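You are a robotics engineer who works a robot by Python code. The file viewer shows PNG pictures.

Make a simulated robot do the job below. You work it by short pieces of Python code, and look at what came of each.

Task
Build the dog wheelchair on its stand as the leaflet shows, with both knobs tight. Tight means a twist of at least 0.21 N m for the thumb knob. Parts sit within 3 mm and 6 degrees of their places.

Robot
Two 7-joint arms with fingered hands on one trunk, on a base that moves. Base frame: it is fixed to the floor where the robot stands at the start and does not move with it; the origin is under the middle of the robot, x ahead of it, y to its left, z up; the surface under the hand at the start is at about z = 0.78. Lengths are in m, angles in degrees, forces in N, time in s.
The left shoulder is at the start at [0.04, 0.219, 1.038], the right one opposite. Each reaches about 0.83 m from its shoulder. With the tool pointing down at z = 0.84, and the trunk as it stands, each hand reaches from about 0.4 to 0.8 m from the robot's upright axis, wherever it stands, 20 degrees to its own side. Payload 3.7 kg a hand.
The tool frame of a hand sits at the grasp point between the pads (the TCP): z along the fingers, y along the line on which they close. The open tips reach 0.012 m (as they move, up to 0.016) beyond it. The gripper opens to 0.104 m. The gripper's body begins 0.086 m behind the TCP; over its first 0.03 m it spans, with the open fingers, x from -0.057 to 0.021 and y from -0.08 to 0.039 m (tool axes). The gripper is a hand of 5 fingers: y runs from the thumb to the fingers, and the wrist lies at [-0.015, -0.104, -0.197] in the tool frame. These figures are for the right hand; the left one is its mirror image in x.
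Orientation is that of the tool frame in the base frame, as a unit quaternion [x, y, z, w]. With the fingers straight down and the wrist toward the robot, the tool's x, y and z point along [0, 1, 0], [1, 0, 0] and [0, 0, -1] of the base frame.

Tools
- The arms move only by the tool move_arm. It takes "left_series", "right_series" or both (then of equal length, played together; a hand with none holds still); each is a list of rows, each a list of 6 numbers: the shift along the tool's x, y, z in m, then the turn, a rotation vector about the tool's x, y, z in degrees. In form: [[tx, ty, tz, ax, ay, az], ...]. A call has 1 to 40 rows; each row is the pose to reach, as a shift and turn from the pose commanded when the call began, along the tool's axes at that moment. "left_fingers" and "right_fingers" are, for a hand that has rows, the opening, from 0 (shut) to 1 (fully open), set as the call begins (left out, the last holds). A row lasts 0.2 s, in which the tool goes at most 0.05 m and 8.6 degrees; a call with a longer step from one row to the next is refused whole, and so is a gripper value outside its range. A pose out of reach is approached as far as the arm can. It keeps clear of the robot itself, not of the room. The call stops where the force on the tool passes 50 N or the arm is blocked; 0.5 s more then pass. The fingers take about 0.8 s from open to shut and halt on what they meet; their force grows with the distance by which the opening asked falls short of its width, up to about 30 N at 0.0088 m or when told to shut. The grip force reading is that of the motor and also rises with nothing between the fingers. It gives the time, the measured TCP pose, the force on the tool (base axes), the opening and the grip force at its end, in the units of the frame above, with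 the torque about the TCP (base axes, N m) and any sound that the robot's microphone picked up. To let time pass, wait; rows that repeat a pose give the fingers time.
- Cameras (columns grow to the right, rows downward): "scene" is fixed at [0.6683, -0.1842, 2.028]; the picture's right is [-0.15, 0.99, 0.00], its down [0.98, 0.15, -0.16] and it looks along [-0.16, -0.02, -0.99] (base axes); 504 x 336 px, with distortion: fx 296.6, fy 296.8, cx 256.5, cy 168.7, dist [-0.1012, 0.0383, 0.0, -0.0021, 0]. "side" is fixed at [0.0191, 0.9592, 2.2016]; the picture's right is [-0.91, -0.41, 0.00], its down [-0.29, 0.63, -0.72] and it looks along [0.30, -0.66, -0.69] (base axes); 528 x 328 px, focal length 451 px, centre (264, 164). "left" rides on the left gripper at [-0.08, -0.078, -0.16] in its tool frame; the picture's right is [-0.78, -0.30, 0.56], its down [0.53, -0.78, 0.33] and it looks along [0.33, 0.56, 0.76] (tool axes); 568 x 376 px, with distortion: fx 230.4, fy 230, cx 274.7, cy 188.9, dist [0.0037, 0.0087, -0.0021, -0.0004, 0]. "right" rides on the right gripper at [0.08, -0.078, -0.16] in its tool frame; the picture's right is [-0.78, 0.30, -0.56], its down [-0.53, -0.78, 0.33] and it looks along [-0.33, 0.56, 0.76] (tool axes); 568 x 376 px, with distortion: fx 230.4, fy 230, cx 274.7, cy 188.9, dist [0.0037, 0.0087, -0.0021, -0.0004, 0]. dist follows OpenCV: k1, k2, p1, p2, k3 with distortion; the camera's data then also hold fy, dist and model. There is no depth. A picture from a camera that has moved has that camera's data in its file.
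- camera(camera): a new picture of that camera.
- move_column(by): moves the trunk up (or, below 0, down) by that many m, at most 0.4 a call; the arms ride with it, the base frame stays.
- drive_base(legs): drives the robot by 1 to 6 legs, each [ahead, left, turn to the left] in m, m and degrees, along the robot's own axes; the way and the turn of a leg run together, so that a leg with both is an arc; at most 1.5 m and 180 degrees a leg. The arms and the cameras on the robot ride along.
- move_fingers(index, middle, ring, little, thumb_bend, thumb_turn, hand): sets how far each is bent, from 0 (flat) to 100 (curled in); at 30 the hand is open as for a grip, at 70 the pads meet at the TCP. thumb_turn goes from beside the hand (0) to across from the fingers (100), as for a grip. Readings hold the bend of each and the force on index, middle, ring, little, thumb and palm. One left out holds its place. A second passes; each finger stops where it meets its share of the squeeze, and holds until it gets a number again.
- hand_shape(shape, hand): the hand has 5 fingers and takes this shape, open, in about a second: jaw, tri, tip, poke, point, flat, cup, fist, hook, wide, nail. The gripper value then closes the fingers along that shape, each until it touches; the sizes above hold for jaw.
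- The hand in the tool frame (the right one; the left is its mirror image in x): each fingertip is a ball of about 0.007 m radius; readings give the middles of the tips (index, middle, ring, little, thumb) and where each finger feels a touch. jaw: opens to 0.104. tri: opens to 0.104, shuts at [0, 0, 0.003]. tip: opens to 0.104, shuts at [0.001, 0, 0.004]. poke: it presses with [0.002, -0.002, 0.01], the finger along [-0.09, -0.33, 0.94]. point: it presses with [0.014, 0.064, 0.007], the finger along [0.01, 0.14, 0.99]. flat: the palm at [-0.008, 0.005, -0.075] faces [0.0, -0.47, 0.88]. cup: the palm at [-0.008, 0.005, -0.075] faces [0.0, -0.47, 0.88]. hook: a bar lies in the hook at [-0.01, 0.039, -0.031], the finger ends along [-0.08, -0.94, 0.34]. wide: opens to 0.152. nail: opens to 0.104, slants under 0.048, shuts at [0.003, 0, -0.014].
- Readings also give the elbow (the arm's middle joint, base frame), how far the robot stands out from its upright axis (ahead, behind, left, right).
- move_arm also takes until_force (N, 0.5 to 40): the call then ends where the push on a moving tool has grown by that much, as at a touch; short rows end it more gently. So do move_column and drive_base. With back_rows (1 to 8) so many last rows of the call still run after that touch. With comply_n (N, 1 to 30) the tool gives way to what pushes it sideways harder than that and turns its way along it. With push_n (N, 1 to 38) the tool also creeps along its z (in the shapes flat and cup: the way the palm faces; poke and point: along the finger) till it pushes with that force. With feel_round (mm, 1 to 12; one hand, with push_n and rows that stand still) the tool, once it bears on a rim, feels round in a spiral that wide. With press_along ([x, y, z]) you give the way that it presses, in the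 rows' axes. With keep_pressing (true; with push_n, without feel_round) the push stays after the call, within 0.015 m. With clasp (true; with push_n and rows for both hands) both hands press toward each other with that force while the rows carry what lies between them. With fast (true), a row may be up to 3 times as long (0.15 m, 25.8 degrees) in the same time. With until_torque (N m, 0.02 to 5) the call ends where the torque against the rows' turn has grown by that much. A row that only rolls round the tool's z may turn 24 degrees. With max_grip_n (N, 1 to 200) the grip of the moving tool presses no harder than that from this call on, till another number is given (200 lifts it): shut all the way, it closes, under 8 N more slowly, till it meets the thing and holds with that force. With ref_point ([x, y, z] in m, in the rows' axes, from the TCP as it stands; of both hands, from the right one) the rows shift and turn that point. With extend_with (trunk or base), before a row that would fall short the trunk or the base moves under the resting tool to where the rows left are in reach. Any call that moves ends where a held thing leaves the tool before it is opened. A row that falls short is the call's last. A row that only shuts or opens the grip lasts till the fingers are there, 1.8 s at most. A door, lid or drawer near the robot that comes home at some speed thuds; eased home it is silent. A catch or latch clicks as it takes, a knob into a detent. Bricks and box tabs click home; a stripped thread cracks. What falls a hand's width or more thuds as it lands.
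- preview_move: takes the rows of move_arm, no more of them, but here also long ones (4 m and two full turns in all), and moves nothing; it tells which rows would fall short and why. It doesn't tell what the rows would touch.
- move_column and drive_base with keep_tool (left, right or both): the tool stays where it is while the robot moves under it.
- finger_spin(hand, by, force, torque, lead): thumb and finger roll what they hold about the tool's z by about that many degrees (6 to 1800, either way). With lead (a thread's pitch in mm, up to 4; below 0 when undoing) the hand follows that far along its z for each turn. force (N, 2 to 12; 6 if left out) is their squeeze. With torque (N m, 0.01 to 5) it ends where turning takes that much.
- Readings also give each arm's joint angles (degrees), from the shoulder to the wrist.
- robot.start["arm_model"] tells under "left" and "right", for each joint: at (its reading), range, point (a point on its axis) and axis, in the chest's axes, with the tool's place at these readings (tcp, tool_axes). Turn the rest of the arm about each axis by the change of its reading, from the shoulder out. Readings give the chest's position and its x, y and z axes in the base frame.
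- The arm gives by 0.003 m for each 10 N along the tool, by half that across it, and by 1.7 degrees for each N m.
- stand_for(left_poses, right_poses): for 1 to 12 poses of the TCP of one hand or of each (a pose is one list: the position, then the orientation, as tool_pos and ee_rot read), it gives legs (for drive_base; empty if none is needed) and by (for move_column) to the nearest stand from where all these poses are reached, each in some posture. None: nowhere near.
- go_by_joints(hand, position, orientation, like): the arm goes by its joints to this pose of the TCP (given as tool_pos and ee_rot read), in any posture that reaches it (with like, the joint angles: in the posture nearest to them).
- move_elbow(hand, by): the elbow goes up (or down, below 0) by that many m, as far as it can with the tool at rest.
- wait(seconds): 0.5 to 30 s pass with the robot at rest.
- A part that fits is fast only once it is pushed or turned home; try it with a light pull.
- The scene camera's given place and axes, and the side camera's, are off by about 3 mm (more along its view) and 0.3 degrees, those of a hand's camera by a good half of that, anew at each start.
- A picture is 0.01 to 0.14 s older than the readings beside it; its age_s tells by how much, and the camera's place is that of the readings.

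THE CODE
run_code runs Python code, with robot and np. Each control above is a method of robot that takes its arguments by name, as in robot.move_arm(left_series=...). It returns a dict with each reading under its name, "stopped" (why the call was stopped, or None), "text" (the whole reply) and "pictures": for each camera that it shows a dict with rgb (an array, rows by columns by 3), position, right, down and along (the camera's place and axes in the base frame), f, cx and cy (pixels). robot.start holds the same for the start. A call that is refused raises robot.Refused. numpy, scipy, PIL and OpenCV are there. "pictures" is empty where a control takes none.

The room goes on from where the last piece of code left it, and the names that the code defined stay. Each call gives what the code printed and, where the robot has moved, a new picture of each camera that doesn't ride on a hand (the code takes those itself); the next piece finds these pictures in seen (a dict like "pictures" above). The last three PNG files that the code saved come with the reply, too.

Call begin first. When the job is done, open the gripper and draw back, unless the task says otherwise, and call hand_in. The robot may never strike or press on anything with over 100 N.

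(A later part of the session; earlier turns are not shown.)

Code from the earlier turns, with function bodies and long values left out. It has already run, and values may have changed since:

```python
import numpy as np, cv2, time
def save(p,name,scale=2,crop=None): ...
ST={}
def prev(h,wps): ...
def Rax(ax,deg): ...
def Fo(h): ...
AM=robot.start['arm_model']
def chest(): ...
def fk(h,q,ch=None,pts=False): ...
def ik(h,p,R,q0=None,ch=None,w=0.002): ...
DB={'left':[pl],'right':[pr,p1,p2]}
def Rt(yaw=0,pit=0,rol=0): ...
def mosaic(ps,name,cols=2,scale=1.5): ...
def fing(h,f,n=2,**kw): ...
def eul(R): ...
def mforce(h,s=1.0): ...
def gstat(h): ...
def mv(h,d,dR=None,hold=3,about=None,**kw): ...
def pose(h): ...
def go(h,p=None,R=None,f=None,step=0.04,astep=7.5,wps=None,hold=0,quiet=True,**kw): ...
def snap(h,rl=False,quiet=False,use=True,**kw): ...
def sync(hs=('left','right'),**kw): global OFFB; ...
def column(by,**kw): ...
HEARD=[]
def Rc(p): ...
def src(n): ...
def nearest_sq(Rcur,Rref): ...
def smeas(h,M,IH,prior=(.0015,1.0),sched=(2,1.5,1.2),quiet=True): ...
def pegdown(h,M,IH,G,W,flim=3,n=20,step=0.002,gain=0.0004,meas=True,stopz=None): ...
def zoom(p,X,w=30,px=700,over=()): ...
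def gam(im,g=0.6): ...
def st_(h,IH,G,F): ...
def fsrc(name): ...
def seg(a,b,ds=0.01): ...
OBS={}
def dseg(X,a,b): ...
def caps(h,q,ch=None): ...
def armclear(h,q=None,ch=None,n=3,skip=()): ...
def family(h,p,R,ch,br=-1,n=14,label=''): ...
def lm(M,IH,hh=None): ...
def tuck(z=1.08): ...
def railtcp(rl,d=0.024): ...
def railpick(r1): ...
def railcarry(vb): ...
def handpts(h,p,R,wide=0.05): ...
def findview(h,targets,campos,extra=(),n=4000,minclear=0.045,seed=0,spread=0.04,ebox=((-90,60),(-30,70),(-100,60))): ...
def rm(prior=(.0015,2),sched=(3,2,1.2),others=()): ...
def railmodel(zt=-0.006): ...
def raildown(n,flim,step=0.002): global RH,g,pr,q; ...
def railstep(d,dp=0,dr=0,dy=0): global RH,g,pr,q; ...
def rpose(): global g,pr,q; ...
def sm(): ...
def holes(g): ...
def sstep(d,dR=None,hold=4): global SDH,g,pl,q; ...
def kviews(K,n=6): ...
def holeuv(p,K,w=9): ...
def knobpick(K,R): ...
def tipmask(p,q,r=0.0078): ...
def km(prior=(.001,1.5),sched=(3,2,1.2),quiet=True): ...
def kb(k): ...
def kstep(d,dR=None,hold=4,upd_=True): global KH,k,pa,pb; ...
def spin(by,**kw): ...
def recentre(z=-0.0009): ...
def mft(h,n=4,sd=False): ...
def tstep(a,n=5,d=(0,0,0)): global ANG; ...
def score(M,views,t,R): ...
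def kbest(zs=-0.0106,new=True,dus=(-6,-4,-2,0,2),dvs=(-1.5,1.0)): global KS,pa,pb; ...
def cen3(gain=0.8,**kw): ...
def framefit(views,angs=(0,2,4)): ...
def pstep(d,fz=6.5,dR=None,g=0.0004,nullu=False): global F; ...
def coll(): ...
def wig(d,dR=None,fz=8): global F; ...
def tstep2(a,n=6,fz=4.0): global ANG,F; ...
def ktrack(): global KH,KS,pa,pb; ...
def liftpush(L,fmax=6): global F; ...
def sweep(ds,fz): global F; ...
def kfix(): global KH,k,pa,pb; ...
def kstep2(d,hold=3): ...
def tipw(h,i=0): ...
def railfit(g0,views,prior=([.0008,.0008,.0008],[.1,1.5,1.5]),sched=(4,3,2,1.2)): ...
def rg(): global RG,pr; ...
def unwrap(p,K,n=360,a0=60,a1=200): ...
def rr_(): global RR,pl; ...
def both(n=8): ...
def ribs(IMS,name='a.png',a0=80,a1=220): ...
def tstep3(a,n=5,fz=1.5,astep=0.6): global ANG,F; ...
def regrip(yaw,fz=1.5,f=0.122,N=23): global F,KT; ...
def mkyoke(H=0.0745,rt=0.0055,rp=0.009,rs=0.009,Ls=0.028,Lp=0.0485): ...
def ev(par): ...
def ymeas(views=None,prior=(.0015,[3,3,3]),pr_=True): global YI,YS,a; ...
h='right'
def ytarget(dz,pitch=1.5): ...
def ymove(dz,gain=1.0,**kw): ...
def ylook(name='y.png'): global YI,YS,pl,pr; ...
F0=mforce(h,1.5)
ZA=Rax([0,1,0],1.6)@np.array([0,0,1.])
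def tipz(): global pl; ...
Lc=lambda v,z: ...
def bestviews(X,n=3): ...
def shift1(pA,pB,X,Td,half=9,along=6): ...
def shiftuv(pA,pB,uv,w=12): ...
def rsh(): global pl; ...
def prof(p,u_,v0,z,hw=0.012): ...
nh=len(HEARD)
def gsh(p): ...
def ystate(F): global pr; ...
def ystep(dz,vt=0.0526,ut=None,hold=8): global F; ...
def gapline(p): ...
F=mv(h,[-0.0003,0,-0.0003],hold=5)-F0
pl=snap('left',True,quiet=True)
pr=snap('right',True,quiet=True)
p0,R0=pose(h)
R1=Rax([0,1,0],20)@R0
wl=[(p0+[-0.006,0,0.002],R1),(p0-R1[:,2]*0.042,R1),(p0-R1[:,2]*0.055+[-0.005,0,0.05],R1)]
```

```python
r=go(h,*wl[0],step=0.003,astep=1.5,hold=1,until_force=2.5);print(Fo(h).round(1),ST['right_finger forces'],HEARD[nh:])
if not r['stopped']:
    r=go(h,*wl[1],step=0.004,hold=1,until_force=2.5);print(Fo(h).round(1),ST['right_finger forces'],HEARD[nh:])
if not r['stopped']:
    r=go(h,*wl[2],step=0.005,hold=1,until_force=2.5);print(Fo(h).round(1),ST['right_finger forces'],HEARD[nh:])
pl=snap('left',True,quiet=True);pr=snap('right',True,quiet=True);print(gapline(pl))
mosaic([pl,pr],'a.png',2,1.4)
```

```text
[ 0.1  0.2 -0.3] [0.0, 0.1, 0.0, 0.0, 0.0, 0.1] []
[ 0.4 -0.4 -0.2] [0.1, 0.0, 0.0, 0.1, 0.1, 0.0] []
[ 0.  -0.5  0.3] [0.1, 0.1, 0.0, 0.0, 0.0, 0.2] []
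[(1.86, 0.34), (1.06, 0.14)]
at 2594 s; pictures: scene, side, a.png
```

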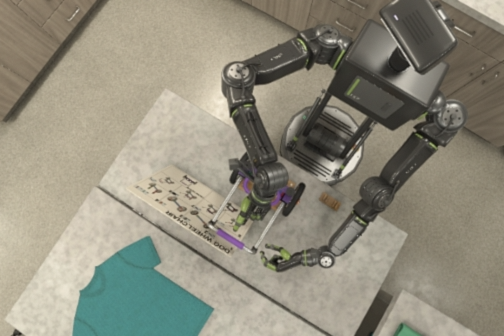

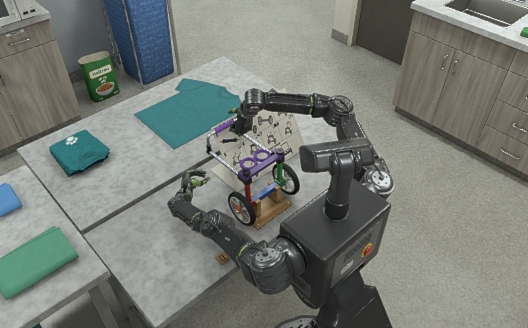

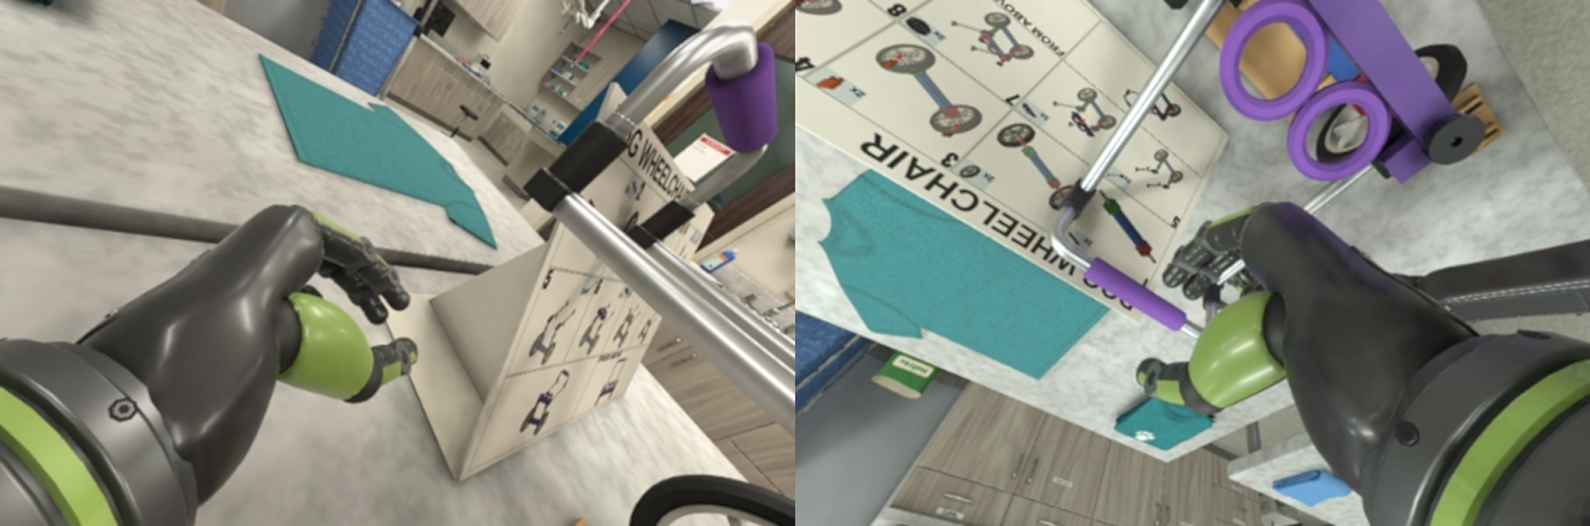

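```python
fsrc('cam');fsrc('findview');fsrc('column');fsrc('drive');fsrc('tuck')
p0,R0=pose('right')
go('right',p0+[-0.03,-0.02,0.08],R0,step=0.015)
go('right',[0.60,-0.14,1.27],Rt(0,10,20),step=0.025,hold=1);print(armclear('right',n=2),ST['right_joint angles'])
print(pose('left'),ST['left_joint angles'],HEARD[nh:])
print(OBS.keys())
```

```text
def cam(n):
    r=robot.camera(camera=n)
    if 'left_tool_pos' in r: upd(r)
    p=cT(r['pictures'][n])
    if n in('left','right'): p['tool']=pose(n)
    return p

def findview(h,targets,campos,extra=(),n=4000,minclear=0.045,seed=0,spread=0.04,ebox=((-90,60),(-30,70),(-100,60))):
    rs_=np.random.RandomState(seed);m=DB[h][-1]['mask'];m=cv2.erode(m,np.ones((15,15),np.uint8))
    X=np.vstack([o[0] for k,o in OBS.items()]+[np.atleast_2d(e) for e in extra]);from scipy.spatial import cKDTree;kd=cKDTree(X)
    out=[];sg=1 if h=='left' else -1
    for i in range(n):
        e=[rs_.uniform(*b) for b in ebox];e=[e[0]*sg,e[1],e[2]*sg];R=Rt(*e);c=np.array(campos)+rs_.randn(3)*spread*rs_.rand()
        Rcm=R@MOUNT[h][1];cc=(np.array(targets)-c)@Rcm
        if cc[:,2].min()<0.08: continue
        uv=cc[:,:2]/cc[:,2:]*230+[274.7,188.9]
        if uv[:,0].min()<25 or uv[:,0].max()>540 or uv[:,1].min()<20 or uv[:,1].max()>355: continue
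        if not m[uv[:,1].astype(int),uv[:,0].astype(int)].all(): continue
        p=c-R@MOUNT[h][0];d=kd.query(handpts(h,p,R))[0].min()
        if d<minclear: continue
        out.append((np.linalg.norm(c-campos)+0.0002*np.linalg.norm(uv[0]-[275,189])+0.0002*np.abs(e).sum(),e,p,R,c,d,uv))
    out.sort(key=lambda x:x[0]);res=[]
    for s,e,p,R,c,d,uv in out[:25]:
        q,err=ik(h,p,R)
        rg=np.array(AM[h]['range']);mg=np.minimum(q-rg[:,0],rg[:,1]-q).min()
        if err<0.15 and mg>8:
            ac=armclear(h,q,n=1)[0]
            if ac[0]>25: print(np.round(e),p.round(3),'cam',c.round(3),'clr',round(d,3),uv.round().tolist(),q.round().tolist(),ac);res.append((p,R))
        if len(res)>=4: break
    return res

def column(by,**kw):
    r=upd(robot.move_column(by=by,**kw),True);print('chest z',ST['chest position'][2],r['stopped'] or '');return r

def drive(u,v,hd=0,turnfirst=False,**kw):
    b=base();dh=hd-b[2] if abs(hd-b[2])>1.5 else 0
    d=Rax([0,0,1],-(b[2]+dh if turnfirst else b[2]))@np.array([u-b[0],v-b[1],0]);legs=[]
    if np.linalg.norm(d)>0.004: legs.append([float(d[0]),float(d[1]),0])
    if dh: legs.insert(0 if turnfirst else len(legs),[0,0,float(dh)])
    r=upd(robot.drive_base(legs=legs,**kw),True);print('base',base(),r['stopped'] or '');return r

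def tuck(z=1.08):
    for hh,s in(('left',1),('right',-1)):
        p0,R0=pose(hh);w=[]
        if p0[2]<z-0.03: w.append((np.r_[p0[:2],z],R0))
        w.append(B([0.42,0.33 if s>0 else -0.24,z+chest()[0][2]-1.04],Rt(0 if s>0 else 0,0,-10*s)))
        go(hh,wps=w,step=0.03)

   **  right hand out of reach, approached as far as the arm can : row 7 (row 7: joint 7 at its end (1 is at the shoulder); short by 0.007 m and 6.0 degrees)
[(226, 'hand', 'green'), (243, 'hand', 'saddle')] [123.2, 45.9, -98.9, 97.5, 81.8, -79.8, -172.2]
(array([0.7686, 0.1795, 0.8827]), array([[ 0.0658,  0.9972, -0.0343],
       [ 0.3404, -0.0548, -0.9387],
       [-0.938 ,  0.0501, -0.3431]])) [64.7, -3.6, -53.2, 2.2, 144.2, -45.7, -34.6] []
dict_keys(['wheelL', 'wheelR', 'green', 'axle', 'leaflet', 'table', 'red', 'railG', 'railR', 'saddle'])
at 2600 s; pictures: scene, side
```

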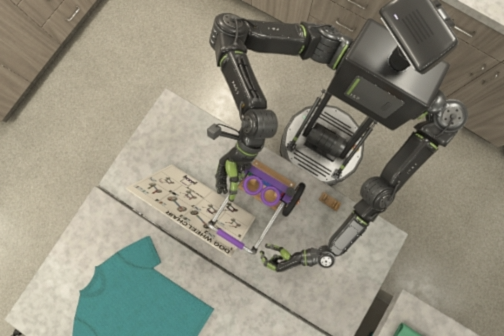

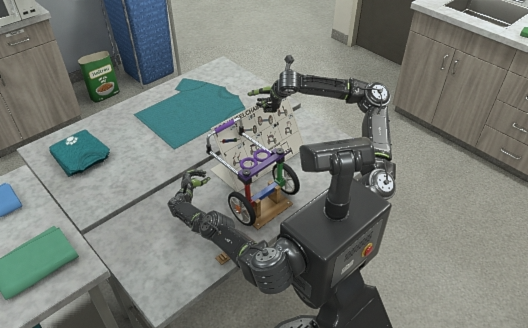

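```python
fsrc('seg')
OBS['yoke']=(np.vstack([seg(np.array([0.78,v_,0.985]),np.array([0.782,v_,1.06])) for v_ in(-0.031,0.139)]+[seg(np.array([0.782,-0.031,1.066]),np.array([0.782,0.139,1.066]))]),0.012)
column(-0.07,keep_tool='left');sync();print(pose('left')[0].round(4),pose('right')[0].round(3),armclear('left',n=2),armclear('right',n=2))
J=np.array([0.780,0.1385,0.992])
res=findview('left',[J,J+[0,0,0.02],J-[0,0,0.012]],np.array([0.715,0.225,0.992]),n=12000,minclear=0.035,spread=0.012,ebox=((-40,40),(-20,40),(-110,-30)))
```

```text
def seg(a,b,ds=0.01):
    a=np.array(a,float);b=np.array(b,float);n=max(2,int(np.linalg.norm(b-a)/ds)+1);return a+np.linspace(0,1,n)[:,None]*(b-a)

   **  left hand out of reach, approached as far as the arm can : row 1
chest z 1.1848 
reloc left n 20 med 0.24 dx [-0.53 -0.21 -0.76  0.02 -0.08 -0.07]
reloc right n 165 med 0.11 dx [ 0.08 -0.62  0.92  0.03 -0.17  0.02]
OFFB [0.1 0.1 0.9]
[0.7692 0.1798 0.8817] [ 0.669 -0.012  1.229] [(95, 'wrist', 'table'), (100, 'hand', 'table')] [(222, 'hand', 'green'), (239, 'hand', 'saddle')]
at 2601 s; pictures: scene, side
```

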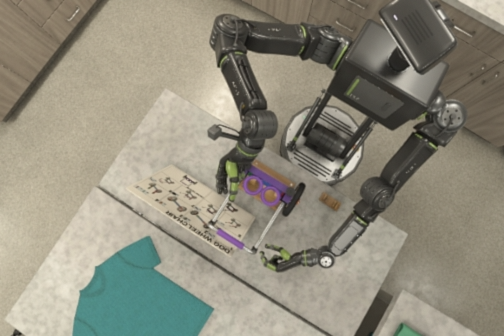

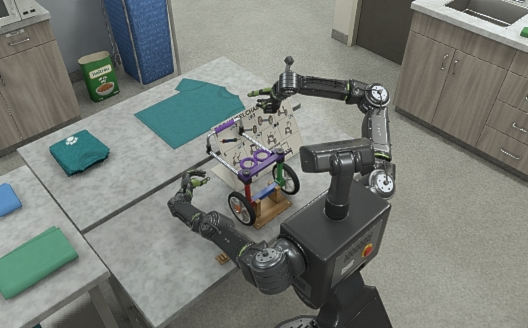

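```python
p0,R0=pose('left')
go('left',p0+[-0.03,0.05,0.04],R0,step=0.01,hold=1,until_force=4);print(ST['left_joint angles'],armclear('left',n=2))
print(pose('right')[0],eul(pose('right')[1]),ST['right_joint angles'])
fsrc('family');fsrc('ik')
for tg,R_ in(([0.62,-0.12,1.22],Rt(10,35,0)),([0.58,-0.20,1.20],Rt(10,30,0)),([0.55,-0.05,1.20],Rt(10,0,0))):
    print(tg);x=prev('right',[(np.array(tg),R_)])
```

```text
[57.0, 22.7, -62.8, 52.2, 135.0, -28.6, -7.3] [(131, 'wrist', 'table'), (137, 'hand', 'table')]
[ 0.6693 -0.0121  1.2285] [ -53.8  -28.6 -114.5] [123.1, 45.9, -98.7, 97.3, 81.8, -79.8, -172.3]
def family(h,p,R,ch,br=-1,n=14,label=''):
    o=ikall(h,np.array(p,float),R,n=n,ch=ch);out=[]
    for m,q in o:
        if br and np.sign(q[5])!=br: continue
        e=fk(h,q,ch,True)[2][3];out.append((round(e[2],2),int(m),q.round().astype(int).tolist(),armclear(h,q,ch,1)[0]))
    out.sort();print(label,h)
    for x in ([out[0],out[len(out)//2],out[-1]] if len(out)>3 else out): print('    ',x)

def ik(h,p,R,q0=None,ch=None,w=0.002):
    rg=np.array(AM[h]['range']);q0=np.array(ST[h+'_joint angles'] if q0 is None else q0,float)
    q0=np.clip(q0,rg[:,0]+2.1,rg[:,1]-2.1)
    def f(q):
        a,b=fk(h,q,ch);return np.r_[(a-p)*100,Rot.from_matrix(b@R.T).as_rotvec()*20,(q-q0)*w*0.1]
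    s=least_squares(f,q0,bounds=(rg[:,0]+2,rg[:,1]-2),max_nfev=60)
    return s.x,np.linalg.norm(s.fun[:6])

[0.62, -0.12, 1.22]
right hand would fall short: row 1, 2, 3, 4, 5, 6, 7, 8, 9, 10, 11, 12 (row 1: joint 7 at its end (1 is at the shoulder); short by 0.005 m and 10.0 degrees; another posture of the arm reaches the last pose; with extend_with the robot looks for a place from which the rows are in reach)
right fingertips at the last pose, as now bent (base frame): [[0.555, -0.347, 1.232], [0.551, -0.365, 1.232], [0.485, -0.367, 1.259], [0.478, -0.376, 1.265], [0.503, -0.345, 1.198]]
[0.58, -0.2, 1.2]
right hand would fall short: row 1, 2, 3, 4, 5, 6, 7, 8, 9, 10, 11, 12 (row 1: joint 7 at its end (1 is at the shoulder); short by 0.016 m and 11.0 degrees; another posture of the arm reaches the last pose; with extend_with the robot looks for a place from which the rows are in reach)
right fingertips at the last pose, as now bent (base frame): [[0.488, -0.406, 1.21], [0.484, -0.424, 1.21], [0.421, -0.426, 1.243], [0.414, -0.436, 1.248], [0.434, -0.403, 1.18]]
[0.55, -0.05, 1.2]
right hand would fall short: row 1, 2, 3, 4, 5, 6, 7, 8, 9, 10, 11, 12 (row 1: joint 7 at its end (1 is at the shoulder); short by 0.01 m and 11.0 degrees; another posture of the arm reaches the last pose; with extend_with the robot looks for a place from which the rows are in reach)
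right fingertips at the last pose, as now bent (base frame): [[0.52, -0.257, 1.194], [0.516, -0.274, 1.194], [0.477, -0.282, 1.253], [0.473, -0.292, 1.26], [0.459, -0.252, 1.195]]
at 2605 s; pictures: scene, side
```

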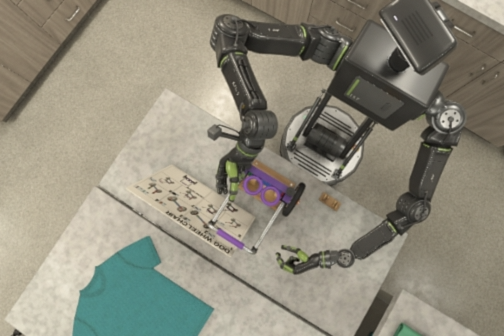

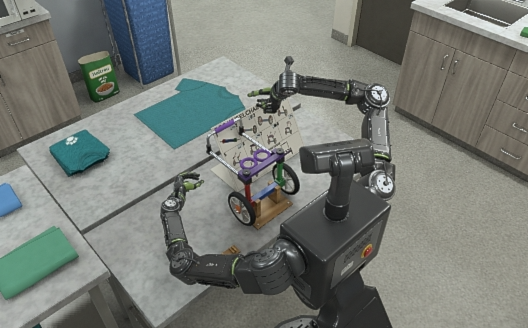

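```python
q0=np.array(ST['right_joint angles'],float)
tg,Rg=np.array([0.58,-0.18,1.26]),Rt(5,25,0)
best=None
for q7 in(-60,0,60):
  for q5 in(0,80,150):
    q_,e_=ik('right',tg,Rg,q0=np.r_[q0[:4],q5,-40,q7]);print(q7,q5,q_.round(),round(e_,2))
print(AM['right']['range'])
```

```text
-60 0 [110.  77. -72. 103.  81. -68.  22.] 0.0
-60 80 [131.  78. -95. 103.  84. -64.  23.] 0.0
-60 150 [ 136.   77. -101.  103.   85.  -62.   23.] 0.0
0 0 [126.  78. -90. 103.  83. -65.  23.] 0.0
0 80 [132.  77. -97. 103.  84. -63.  23.] 0.0
0 150 [ 136.   77. -102.  103.   85.  -62.   23.] 0.0
60 0 [127.  78. -90. 103.  83. -65.  23.] 0.0
60 80 [132.  77. -97. 103.  84. -63.  23.] 0.0
60 150 [ 137.   77. -103.  103.   85.  -62.   23.] 0.0
[[-66.0, 170.0], [-23.0, 147.0], [-147.0, 147.0], [2.0, 144.0], [-164.0, 164.0], [-115.0, 115.0], [-172.0, 172.0]]
at 2605 s; pictures: none, as the robot has not moved
```

```python
p0,R0=pose('right')
x=prev('right',[(p0+[-0.04,-0.03,0.07],R0)])
r=go('right',p0+[-0.04,-0.03,0.07],R0,step=0.015,hold=1)
q0=np.array(ST['right_joint angles'],float);print(q0,pose('right')[0])
q1,e_=ik('right',np.array([0.58,-0.16,1.28]),Rt(5,20,0),q0=np.r_[q0[:6],20]);print(q1.round(),e_)
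from scipy.spatial import cKDTree
kd=cKDTree(np.vstack([o[0] for k_,o in OBS.items()]))
WP=[]
for s in np.linspace(0,1,13)[1:]:
    q=q0+(q1-q0)*s;a_,b_=fk('right',q);WP.append((a_,b_));X=handpts('right',a_,b_,0.07)
    print(a_.round(3),'low',X[:,2].min().round(3),'clr',kd.query(X)[0].min().round(3),armclear('right',q,n=1))
x=prev('right',WP)
```

```text
right hand would fall short: row 1, 2 (row 1: joint 7 at its end (1 is at the shoulder); short by 0.031 m and 0.0 degrees; another posture of the arm reaches the last pose; with extend_with the robot looks for a place from which the rows are in reach)
right fingertips at the last pose, as now bent (base frame): [[0.562, -0.305, 1.276], [0.558, -0.29, 1.267], [0.511, -0.258, 1.31], [0.502, -0.248, 1.308], [0.577, -0.266, 1.32]]
   **  right hand out of reach, approached as far as the arm can : row 2 (row 2: joint 7 at its end (1 is at the shoulder); short by 0.015 m and 0.0 degrees)
[ 136.4   44.6 -115.    98.2   90.2  -71.8 -172.4] [ 0.6614 -0.0175  1.2387]
[ 145.   70. -109.   98.   90.  -66.   24.] 3.509446458144002e-06
[ 0.661 -0.039  1.252] low 1.183 clr 0.157 [(237, 'hand', 'green')]
[ 0.658 -0.062  1.261] low 1.195 clr 0.169 [(243, 'hand', 'green')]
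[ 0.653 -0.085  1.267] low 1.204 clr 0.182 [(250, 'hand', 'green')]
[ 0.645 -0.105  1.27 ] low 1.208 clr 0.187 [(259, 'hand', 'green')]
[ 0.635 -0.123  1.27 ] low 1.217 clr 0.195 [(268, 'hand', 'green')]
[ 0.624 -0.137  1.269] low 1.229 clr 0.206 [(279, 'hand', 'green')]
[ 0.614 -0.147  1.267] low 1.235 clr 0.223 [(283, 'cam', 'green')]
[ 0.604 -0.154  1.266] low 1.242 clr 0.239 [(284, 'cam', 'green')]
[ 0.595 -0.158  1.266] low 1.251 clr 0.248 [(290, 'cam', 'green')]
[ 0.588 -0.159  1.268] low 1.257 clr 0.259 [(303, 'cam', 'green')]
[ 0.583 -0.159  1.272] low 1.256 clr 0.265 [(322, 'cam', 'green')]
[ 0.58 -0.16  1.28] low 1.261 clr 0.264 [(346, 'cam', 'green')]
right hand would fall short: row 20 (row 20: joint 7 at its end (1 is at the shoulder); short by 0.002 m and 193.0 degrees; another posture of the arm reaches the last pose; with extend_with the robot looks for a place from which the rows are in reach)
right fingertips at the last pose, as now bent (base frame): [[0.506, -0.372, 1.286], [0.501, -0.389, 1.286], [0.443, -0.387, 1.329], [0.437, -0.396, 1.335], [0.449, -0.363, 1.266]]
at 2607 s; pictures: scene, side
```

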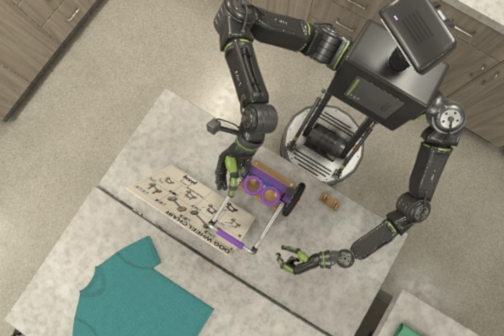

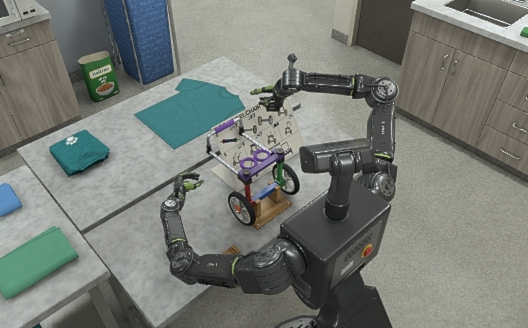

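```python
for k in range(3):
    r=go('right',wps=WP[4*k:4*k+4],step=0.02,astep=6,hold=1);print(pose('right')[0].round(3),ST['right_joint angles'],HEARD[nh:])
    if r['stopped']: break
pr=snap('right',True);save(pr,'a.png',2.5)
```

```text
[ 0.646 -0.106  1.271] [139.6, 52.7, -113.5, 98.1, 90.2, -70.0, -106.3] []
[ 0.605 -0.153  1.266] [142.4, 61.2, -111.7, 98.1, 90.5, -68.4, -40.8] []
[ 0.581 -0.16   1.279] [145.2, 70.1, -110.0, 98.6, 90.3, -66.3, 24.6] []
reloc right n 185 med 0.08 dx [-0.93 -0.99  0.25  0.01  0.01  0.15]
at 2618 s; pictures: scene, side, a.png
```

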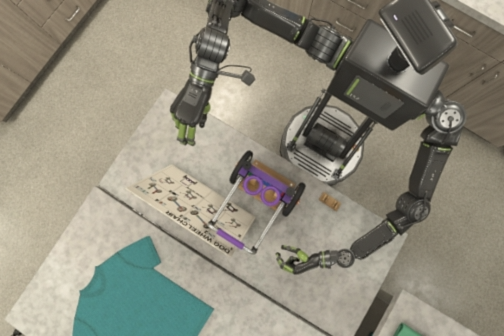

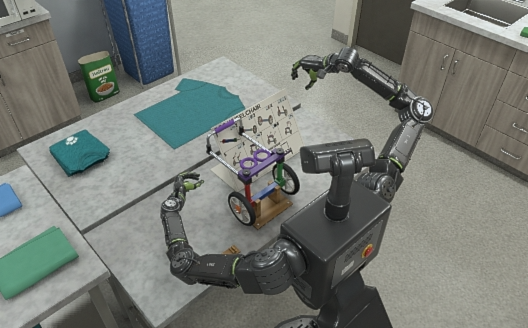

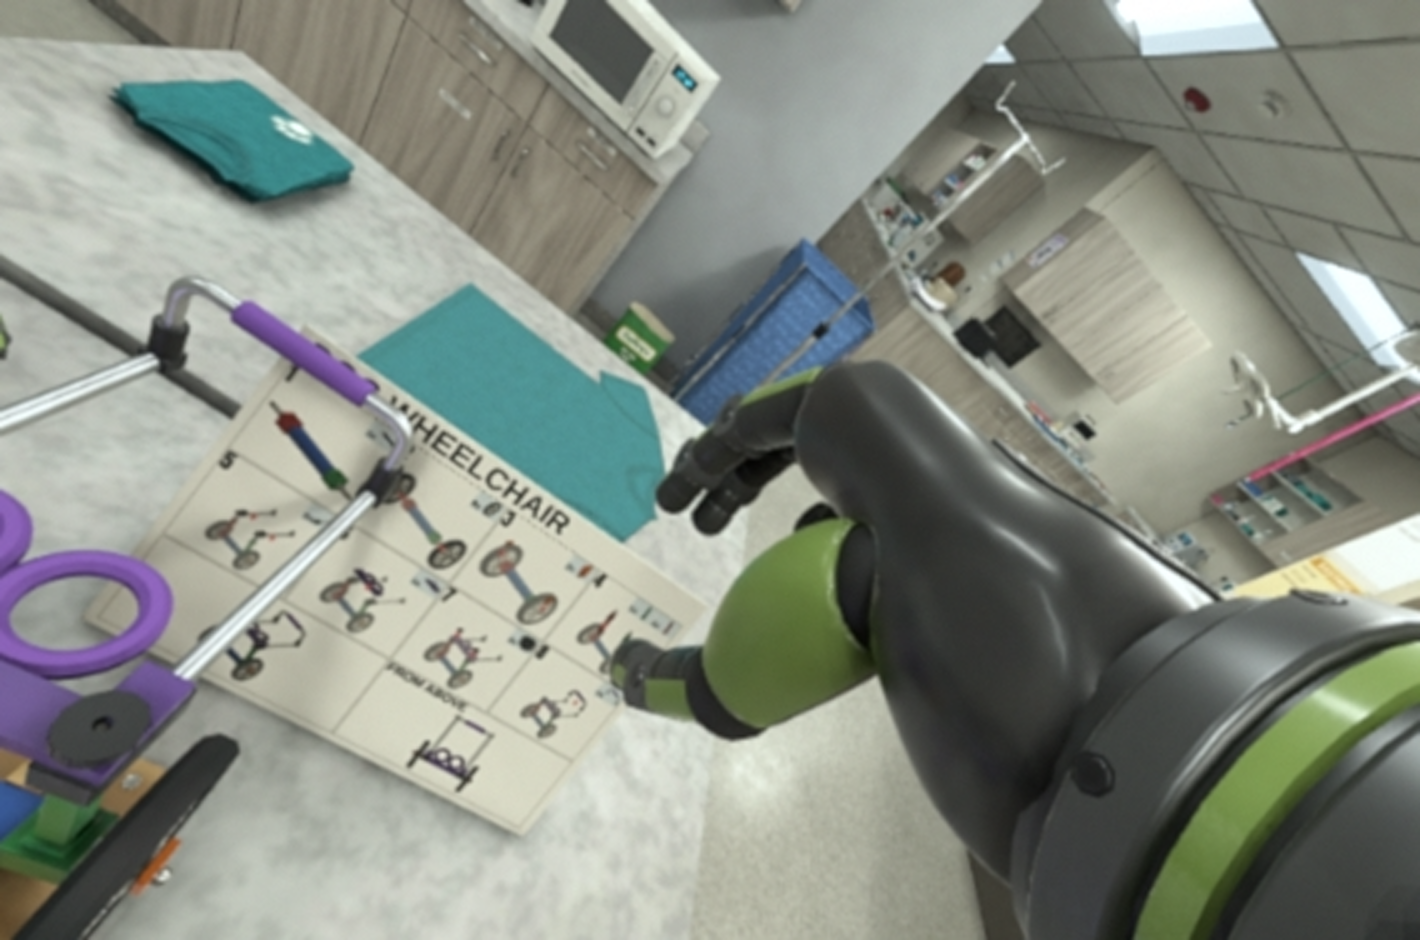

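```python
column(-0.08,keep_tool='left');sync();print(pose('left')[0].round(4),pose('right')[0].round(3),armclear('left',n=2),armclear('right',n=2),ST['left_joint angles'])
res=findview('left',[J,J+[0,0,0.015],J-[0,0,0.012]],np.array([0.715,0.235,0.992]),n=15000,minclear=0.035,spread=0.012,ebox=((-50,40),(-30,40),(-120,-30)))
```

```text
chest z 1.1038 
reloc left n 30 med 0.3 dx [-0.98 -0.4  -0.68 -0.01 -0.12 -0.09]
reloc right n 169 med 0.07 dx [-0.82 -1.73 -0.59  0.02 -0.03  0.07]
OFFB [-0.6 -0.7  0.7]
[0.7397 0.2287 0.9212] [ 0.579 -0.16   1.199] [(132, 'wrist', 'table'), (138, 'hand', 'table')] [(270, 'cam', 'green'), (276, 'hand', 'green')] [66.5, 28.8, -71.2, 62.6, 131.4, -24.4, 9.1]
at 2620 s; pictures: scene, side
```

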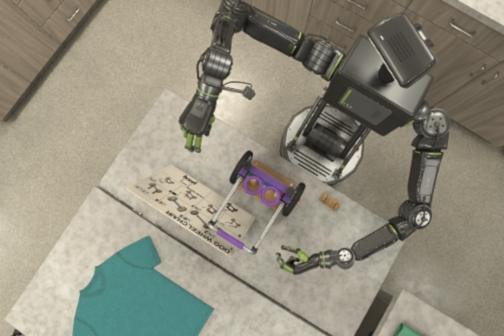

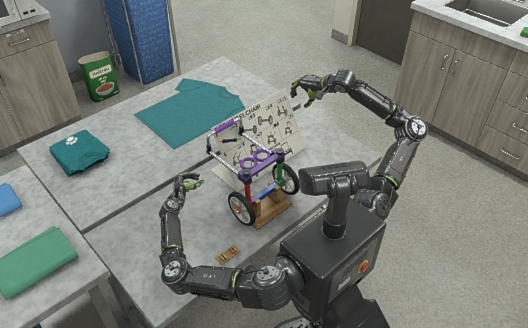

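```python
print([ (DB['left'][i].get('T'),DB['left'][i].get('age_s')) for i in(-1,-50,-300)])
fsrc('pegdown');fsrc('clipdown');fsrc('st_')
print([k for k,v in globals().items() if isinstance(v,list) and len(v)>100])
```

```text
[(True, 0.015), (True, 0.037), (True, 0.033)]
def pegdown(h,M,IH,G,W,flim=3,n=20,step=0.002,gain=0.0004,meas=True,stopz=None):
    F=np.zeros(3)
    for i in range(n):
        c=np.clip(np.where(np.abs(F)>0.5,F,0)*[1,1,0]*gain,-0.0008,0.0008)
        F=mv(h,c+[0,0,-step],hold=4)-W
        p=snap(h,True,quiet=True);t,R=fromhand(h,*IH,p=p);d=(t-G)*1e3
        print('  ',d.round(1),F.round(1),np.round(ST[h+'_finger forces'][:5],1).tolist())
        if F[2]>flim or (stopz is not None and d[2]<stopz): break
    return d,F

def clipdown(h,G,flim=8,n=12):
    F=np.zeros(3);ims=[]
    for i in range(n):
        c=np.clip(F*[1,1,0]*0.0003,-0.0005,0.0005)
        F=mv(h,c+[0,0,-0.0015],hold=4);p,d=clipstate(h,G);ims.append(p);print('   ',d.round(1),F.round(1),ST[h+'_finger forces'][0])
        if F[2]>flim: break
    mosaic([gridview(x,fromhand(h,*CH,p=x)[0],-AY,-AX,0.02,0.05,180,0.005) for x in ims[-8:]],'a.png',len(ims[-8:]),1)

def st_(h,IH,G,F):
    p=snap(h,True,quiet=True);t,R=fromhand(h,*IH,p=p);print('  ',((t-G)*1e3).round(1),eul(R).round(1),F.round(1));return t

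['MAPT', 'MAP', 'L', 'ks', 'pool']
at 2620 s; pictures: none, as the robot has not moved
```

```python
for hh,vv in(('left',-0.03),('right',0.139)):
    out=[]
    for i,p in enumerate(DB[hh]):
        t=p['tool'][0]
        if abs(t[0]-0.546)<0.012 and abs(t[1]-vv)<0.012 and 0.90<t[2]<1.08 and i<520: out.append((i,round(float(t[2]*1e3),1)))
    print(hh,out[:130])
```

```text
Traceback (most recent call last):
  File "code375", line 5, in <module>
    t=p['tool'][0]
      ~^^^^^^^^
KeyError: 'tool'
at 2620 s; pictures: none, as the robot has not moved
```

```python
for hh,vv in(('left',-0.03),('right',0.139)):
    out=[]
    for i,p in enumerate(DB[hh]):
        if 'tool' not in p: continue
        t=p['tool'][0]
        if abs(t[0]-0.546)<0.012 and abs(t[1]-vv)<0.012 and 0.90<t[2]<1.08 and i<520: out.append((i,round(float(t[2]*1e3),1)))
    print(hh,out[:130])
```

```text
left [(177, 1053.9), (178, 1003.4), (179, 1003.5), (180, 978.9), (181, 978.6), (182, 978.2), (183, 976.0), (184, 974.3), (185, 972.7), (186, 972.7), (187, 972.3), (188, 972.3), (189, 972.3), (190, 970.3), (191, 970.8), (192, 968.3), (193, 966.9), (194, 965.0), (195, 962.7), (196, 960.7), (197, 958.7), (198, 956.8), (199, 954.6), (200, 951.7), (201, 950.7), (202, 948.7), (203, 947.4), (204, 947.1), (205, 947.0), (206, 947.0), (207, 946.9), (208, 946.5), (209, 946.7), (210, 947.1), (211, 947.0), (212, 947.3), (213, 948.3), (214, 948.1), (215, 949.5), (216, 951.2), (217, 950.4), (218, 949.3), (219, 948.6), (220, 947.8)]
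right [(151, 1018.0), (152, 986.2), (153, 986.9), (154, 987.4), (155, 987.0), (156, 987.1), (157, 986.9), (158, 985.4), (159, 983.0), (160, 981.3), (161, 980.7), (162, 980.4), (163, 980.4), (164, 982.1), (165, 983.5), (166, 983.9), (167, 981.0), (168, 980.0), (169, 976.8), (170, 976.8), (171, 976.0), (172, 973.4), (173, 973.3), (174, 970.6), (175, 969.1), (176, 966.5), (177, 965.5), (178, 964.3), (179, 961.7), (180, 959.4), (181, 957.3), (182, 955.6), (183, 953.9), (184, 953.7), (185, 953.6), (186, 953.6), (265, 1003.7), (266, 1003.6), (267, 1003.5), (268, 1003.2), (269, 1003.0), (270, 1073.9)]
at 2620 s; pictures: none, as the robot has not moved
```

```python
ga=np.array([0.546,-0.031,0.884]);ra=np.array([0.546,0.139,0.884])
mosaic([gam(zoom(DB['left'][i],ga,22,300)) for i in range(200,215)],'a.png',5,1)
mosaic([gam(zoom(DB['right'][i],ra,22,300)) for i in range(178,188)],'b.png',5,1)
```

```text
at 2620 s; pictures: a.png, b.png
```

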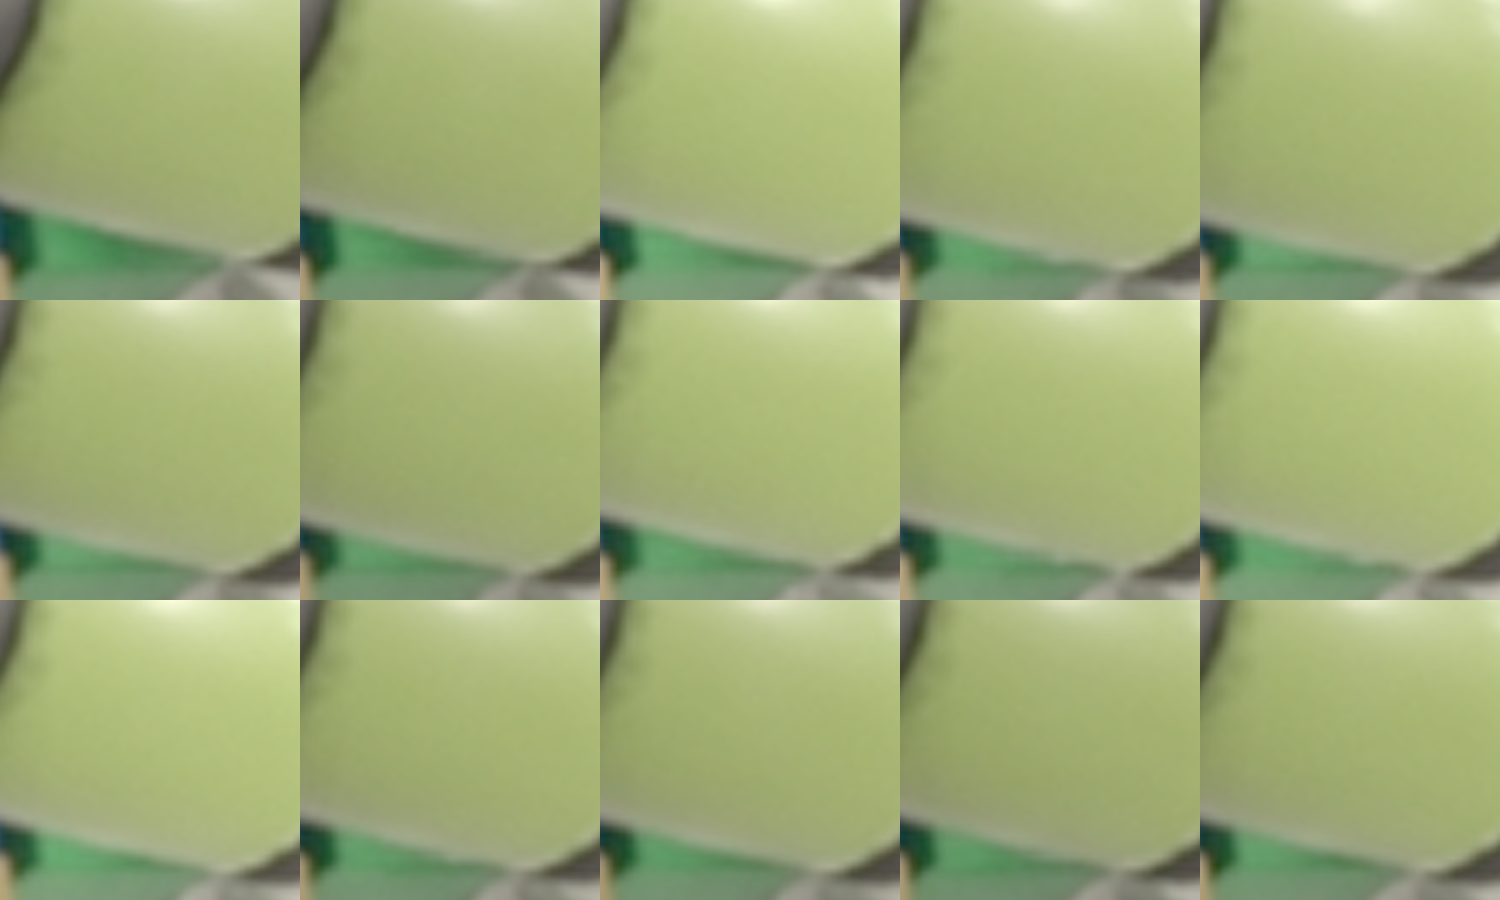

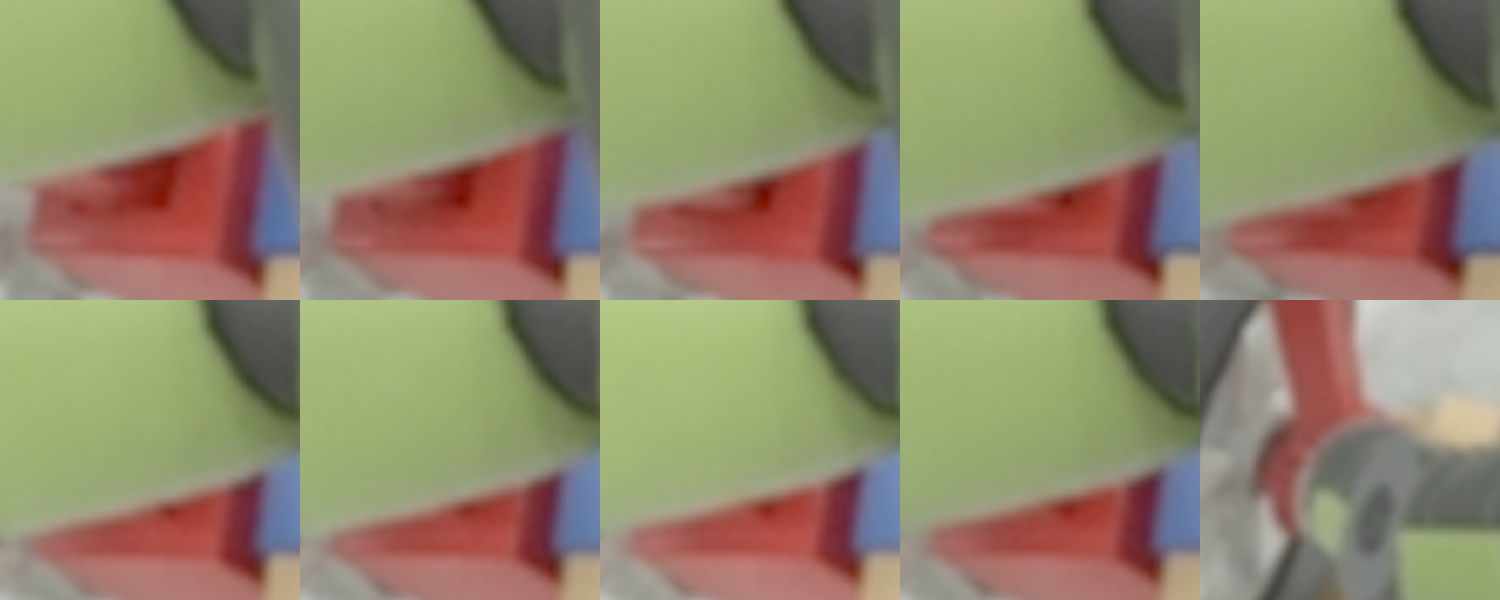

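```python
out=[]
for i,p in enumerate(DB['right']):
    if 'tool' not in p: continue
    t=p['tool'][0]
    if abs(t[0]-0.546)<0.015 and abs(t[1]+0.03)<0.015 and 1.03<t[2]<1.10: out.append((i,round(float(t[2]*1e3),1)))
print(out)
out=[(i,tuple((p['tool'][0]*1e3).round().astype(int).tolist())) for i,p in enumerate(DB['left']) if 'tool' in p and i>330]
last=None
for i,t in out:
    if last is None or np.linalg.norm(np.array(t)-last)>8: print(i,t,end='; ');last=np.array(t)
```

```text
[(236, 1075.5), (310, 1076.8), (311, 1076.7), (312, 1056.6), (313, 1054.8), (314, 1052.7), (315, 1051.5), (316, 1052.4), (317, 1050.9), (318, 1049.8), (319, 1048.7), (320, 1048.5), (321, 1047.3), (322, 1046.4), (323, 1044.6), (324, 1044.1), (325, 1043.3), (326, 1043.4), (327, 1043.4), (328, 1042.0), (329, 1042.0), (330, 1042.0), (331, 1042.2), (332, 1042.1), (333, 1040.5), (334, 1040.5), (335, 1041.5), (336, 1041.6), (337, 1042.2), (338, 1042.8), (339, 1042.8), (340, 1042.0), (341, 1042.0), (342, 1040.9), (343, 1040.3), (344, 1040.5), (345, 1071.0), (346, 1053.4), (347, 1041.0), (348, 1041.0), (349, 1041.2), (350, 1040.7), (351, 1041.8), (352, 1041.9), (353, 1039.5), (354, 1039.0), (355, 1039.7), (356, 1037.7), (357, 1037.6), (363, 1065.4), (364, 1050.7), (365, 1040.1), (366, 1040.3), (367, 1040.5), (368, 1040.0), (369, 1039.9), (370, 1039.5), (371, 1039.7), (372, 1039.5), (373, 1039.2), (374, 1039.4), (375, 1039.3), (376, 1039.3), (377, 1039.1), (378, 1039.2), (379, 1038.9), (380, 1038.6), (381, 1038.5), (382, 1038.6), (383, 1038.8), (384, 1038.8), (385, 1038.8), (386, 1039.0), (387, 1039.3), (388, 1039.2), (389, 1039.2), (390, 1039.7), (391, 1041.3), (392, 1041.4), (393, 1042.5), (394, 1042.3), (395, 1040.9), (396, 1039.8), (397, 1039.6), (398, 1039.0), (399, 1038.9), (400, 1038.8), (401, 1038.9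), (402, 1038.5), (403, 1038.5), (404, 1038.0), (405, 1037.7), (406, 1037.5), (407, 1037.1), (408, 1037.1), (409, 1036.8), (410, 1036.7), (411, 1036.9), (412, 1037.2), (413, 1037.8), (414, 1038.1), (415, 1038.6), (416, 1039.2), (417, 1040.2), (418, 1041.2), (419, 1043.3), (420, 1043.5), (421, 1042.7), (422, 1041.8), (423, 1040.3), (424, 1038.6), (425, 1038.5), (426, 1038.3), (427, 1038.0), (428, 1037.8), (429, 1037.6), (430, 1037.2), (431, 1037.1), (432, 1037.5), (433, 1037.3), (434, 1037.2), (435, 1037.1), (436, 1037.2), (437, 1037.2), (438, 1037.3), (439, 1037.4), (440, 1037.5), (441, 1037.6), (442, 1038.0), (443, 1038.4), (444, 1038.4), (445, 1039.1), (446, 1039.6), (447, 1040.8), (448, 1040.1), (449, 1039.4), (450, 1038.8), (451, 1038.2), (452, 1038.1), (453, 1037.8), (454, 1037.3), (455, 1037.2), (456, 1037.0), (457, 1036.9), (458, 1036.8), (459, 1036.4), (460, 1036.4), (461, 1036.5), (462, 1036.8), (463, 1037.3), (464, 1037.7), (465, 1038.5), (466, 1039.6), (467, 1041.1), (468, 1042.3), (469, 1043.9), (470, 1044.7), (471, 1046.7), (472, 1047.7), (473, 1049.1), (474, 1047.9), (475, 1047.1), (476, 1045.1), (477, 1043.4), (478, 1042.6), (479, 1041.9), (480, 1040.5), (481, 1038.9), (482, 1038.9), (483, 1038.2), (484, 1037.2), (485, 1038.7), (486, 1040.4), (487, 1039.4), (488, 1039.4), (489, 1039.4), (490, 1039.2), (491, 1039.4), (492, 1038.3), (493, 1038.4), (494, 1039.7), (495, 1040.6), (496, 1040.3), (497, 1039.9), (498, 1040.0), (499, 1039.7), (500, 1039.8), (501, 1040.0), (502, 1039.7), (503, 1040.1), (504, 1040.2), (505, 1040.1), (506, 1039.8), (507, 1039.3), (508, 1040.2), (509, 1039.0), (510, 1038.7), (511, 1038.9), (512, 1038.8), (513, 1040.8), (514, 1041.8), (515, 1045.2), (516, 1046.5), (517, 1045.7), (518, 1044.2), (519, 1042.2), (520, 1039.6), (521, 1039.2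), (522, 1038.7), (523, 1038.4), (524, 1038.1), (525, 1037.7), (526, 1037.7), (527, 1038.0), (528, 1038.2), (529, 1038.6), (530, 1039.8), (531, 1041.8), (532, 1043.0), (533, 1044.3), (534, 1045.7), (535, 1047.2), (536, 1049.8), (537, 1047.8), (538, 1046.8), (539, 1045.8), (540, 1044.7), (541, 1043.8), (542, 1041.6), (543, 1040.1), (544, 1039.2), (545, 1039.2), (546, 1038.6), (547, 1038.2), (548, 1037.9), (549, 1037.9), (550, 1038.0), (551, 1037.5), (552, 1037.7), (553, 1037.8), (554, 1037.9), (555, 1037.9), (556, 1038.7), (557, 1038.8), (558, 1038.3), (559, 1038.1), (560, 1038.1), (561, 1037.8), (562, 1038.4), (563, 1038.8), (564, 1038.6), (565, 1038.2), (566, 1038.1), (567, 1038.1), (568, 1038.7), (569, 1038.1), (570, 1038.7), (571, 1040.0), (572, 1042.0), (573, 1044.1), (574, 1045.4), (575, 1047.5), (576, 1048.4), (577, 1049.9), (578, 1050.9), (579, 1052.6), (580, 1052.6), (581, 1051.7), (582, 1050.0), (583, 1048.5), (584, 1047.6), (585, 1045.7), (586, 1044.5), (587, 1043.3), (588, 1040.9), (589, 1040.2), (590, 1039.2), (591, 1066.2), (699, 1069.8), (700, 1051.5), (701, 1040.3), (702, 1039.2), (703, 1039.2), (704, 1039.3), (705, 1038.9), (706, 1038.9), (707, 1039.2), (708, 1038.9), (709, 1039.2), (710, 1039.4), (711, 1038.3), (712, 1039.2), (713, 1038.8), (714, 1038.8), (715, 1038.9), (716, 1038.9), (717, 1038.5)]
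331 (629, -487, 803); 333 (589, -497, 1128); 334 (553, 62, 1129); 335 (535, 61, 1099); 336 (634, 58, 1084); 338 (580, 59, 1067); 339 (579, 61, 1052); 346 (579, 59, 1044); 351 (579, 59, 1035); 356 (580, 59, 1025); 362 (578, 60, 1080); 363 (429, -28, 992); 471 (416, 25, 945); 643 (422, 465, 1160); 644 (426, 136, 994); 696 (459, 401, 1127); 697 (691, 124, 1032); 698 (692, 118, 1004); 699 (690, 118, 989); 706 (692, 126, 989); 714 (416, 419, 1128); 715 (430, 139, 991); 745 (400, 188, 1144); 746 (427, -30, 990); 765 (496, 450, 1160); 766 (758, 182, 919); 830 (769, 179, 883); 840 (740, 229, 921);
at 2620 s; pictures: none, as the robot has not moved
```

```python
OBS['holder']=(seg(np.array([0.44,0.27,0.795]),np.array([0.46,0.33,0.795])),0.03) if 'holder' not in OBS else OBS['holder']
go('left',wps=[([0.70,0.32,0.98],Rt(-5,3,-65)),([0.62,0.40,1.06],Rt(-10,5,-50))],step=0.02,hold=1);print(armclear('left',n=2),ST['left_joint angles'])
resL=findview('left',[[0.546,0.185,0.87],[0.546,0.139,1.04],[0.546,0.139,0.885]],np.array([0.46,0.36,0.97]),n=6000,minclear=0.06,spread=0.04,ebox=((-70,30),(-20,50),(-90,20)))
resR=findview('right',[[0.546,-0.075,0.87],[0.546,-0.031,1.04],[0.546,-0.031,0.885]],np.array([0.45,-0.22,0.97]),n=6000,minclear=0.06,spread=0.04,ebox=((-70,30),(-20,50),(-90,20)))
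```

```text
[(311, 'fore', 'table'), (315, 'wrist', 'table')] [89.0, 63.8, -77.2, 92.1, 121.8, -46.0, 24.1]
[-12.  38. -48.] [0.603 0.259 0.889] cam [0.457 0.356 0.972] clr 0.065 [[395.0, 256.0], [456.0, 29.0], [426.0, 225.0]] [57.0, 51.0, -81.0, 104.0, 99.0, 10.0, 4.0] (78, 'wrist', 'holder')
[-29.  45. -34.] [0.605 0.259 0.898] cam [0.459 0.366 0.969] clr 0.063 [[396.0, 236.0], [392.0, 25.0], [414.0, 202.0]] [37.0, 43.0, -48.0, 100.0, 116.0, -17.0, -37.0] (97, 'fore', 'table')
[-13.  43. -50.] [0.611 0.255 0.901] cam [0.463 0.361 0.969] clr 0.069 [[402.0, 272.0], [446.0, 50.0], [430.0, 239.0]] [64.0, 50.0, -90.0, 100.0, 80.0, 19.0, 23.0] (83, 'wrist', 'holder')
[-17.  37. -46.] [0.6   0.26  0.891] cam [0.461 0.363 0.979] clr 0.066 [[389.0, 250.0], [442.0, 30.0], [416.0, 219.0]] [42.0, 48.0, -59.0, 103.0, 108.0, -7.0, -14.0] (89, 'wrist', 'holder')
[18. 50. 36.] [ 0.615 -0.133  0.916] cam [ 0.449 -0.22   0.97 ] clr 0.069 [[137.0, 278.0], [140.0, 34.0], [109.0, 237.0]] [96.0, 68.0, -133.0, 75.0, 46.0, 57.0, 65.0] (103, 'fore', 'table')
[-8. 38. 64.] [ 0.615 -0.131  0.907] cam [ 0.453 -0.219  0.97 ] clr 0.061 [[166.0, 320.0], [53.0, 83.0], [120.0, 294.0]] [91.0, 68.0, -133.0, 79.0, 60.0, 56.0, 75.0] (70, 'fore', 'table')
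[-1. 48. 59.] [ 0.616 -0.131  0.925] cam [ 0.451 -0.224  0.967] clr 0.064 [[151.0, 326.0], [99.0, 87.0], [114.0, 292.0]] [90.0, 67.0, -132.0, 75.0, 58.0, 62.0, 70.0] (76, 'fore', 'table')
[ 4. 49. 48.] [ 0.625 -0.142  0.927] cam [ 0.453 -0.219  0.976] clr 0.073 [[118.0, 319.0], [87.0, 58.0], [81.0, 278.0]] [95.0, 69.0, -133.0, 77.0, 55.0, 56.0, 65.0] (97, 'fore', 'table')
at 2623 s; pictures: scene, side
```

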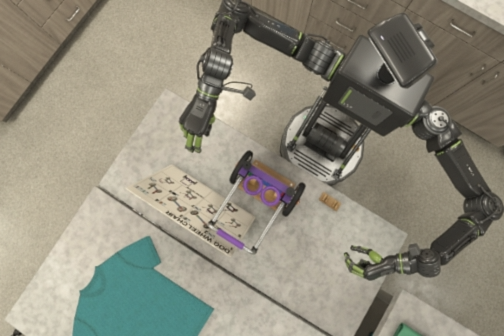

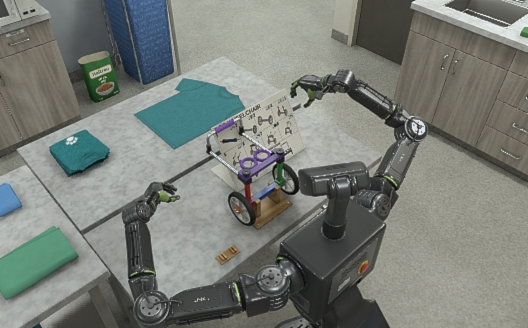

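```python
pL_,RL_=resL[1];pL_=pL_+[-0.005,0.02,0.015]
wl=[(pL_+[0,0.06,0.08],Rt(-22,28,-42)),(pL_,RL_)]
x=prev('left',wl)
VL=[]
for w_ in wl:
    r=go('left',*w_,step=0.02,astep=6,hold=2);print(armclear('left',n=2),ST['left_joint angles']);VL.append(snap('left',True))
    if r['stopped']: break
save(VL[-1],'a.png',2.5)
```

```text
every row is in reach
left fingertips at the last pose, as now bent (base frame): [[0.661, 0.014, 0.923], [0.675, 0.018, 0.916], [0.685, 0.08, 0.93], [0.695, 0.089, 0.929], [0.654, 0.034, 0.899]]
[(227, 'wrist', 'table'), (231, 'fore', 'table')] [69.1, 63.3, -70.3, 104.4, 122.7, -23.1, -5.8]
reloc left n 42 med 0.11 dx [ 0.3   0.66  0.18  0.04 -0.03 -0.06]
[(119, 'fore', 'table'), (122, 'wrist', 'holder')] [40.3, 49.6, -51.3, 102.6, 126.9, -15.0, -43.1]
reloc left n 39 med 0.16 dx [-0.86  0.67  0.24 -0.   -0.03 -0.06]
at 2626 s; pictures: scene, side, a.png
```

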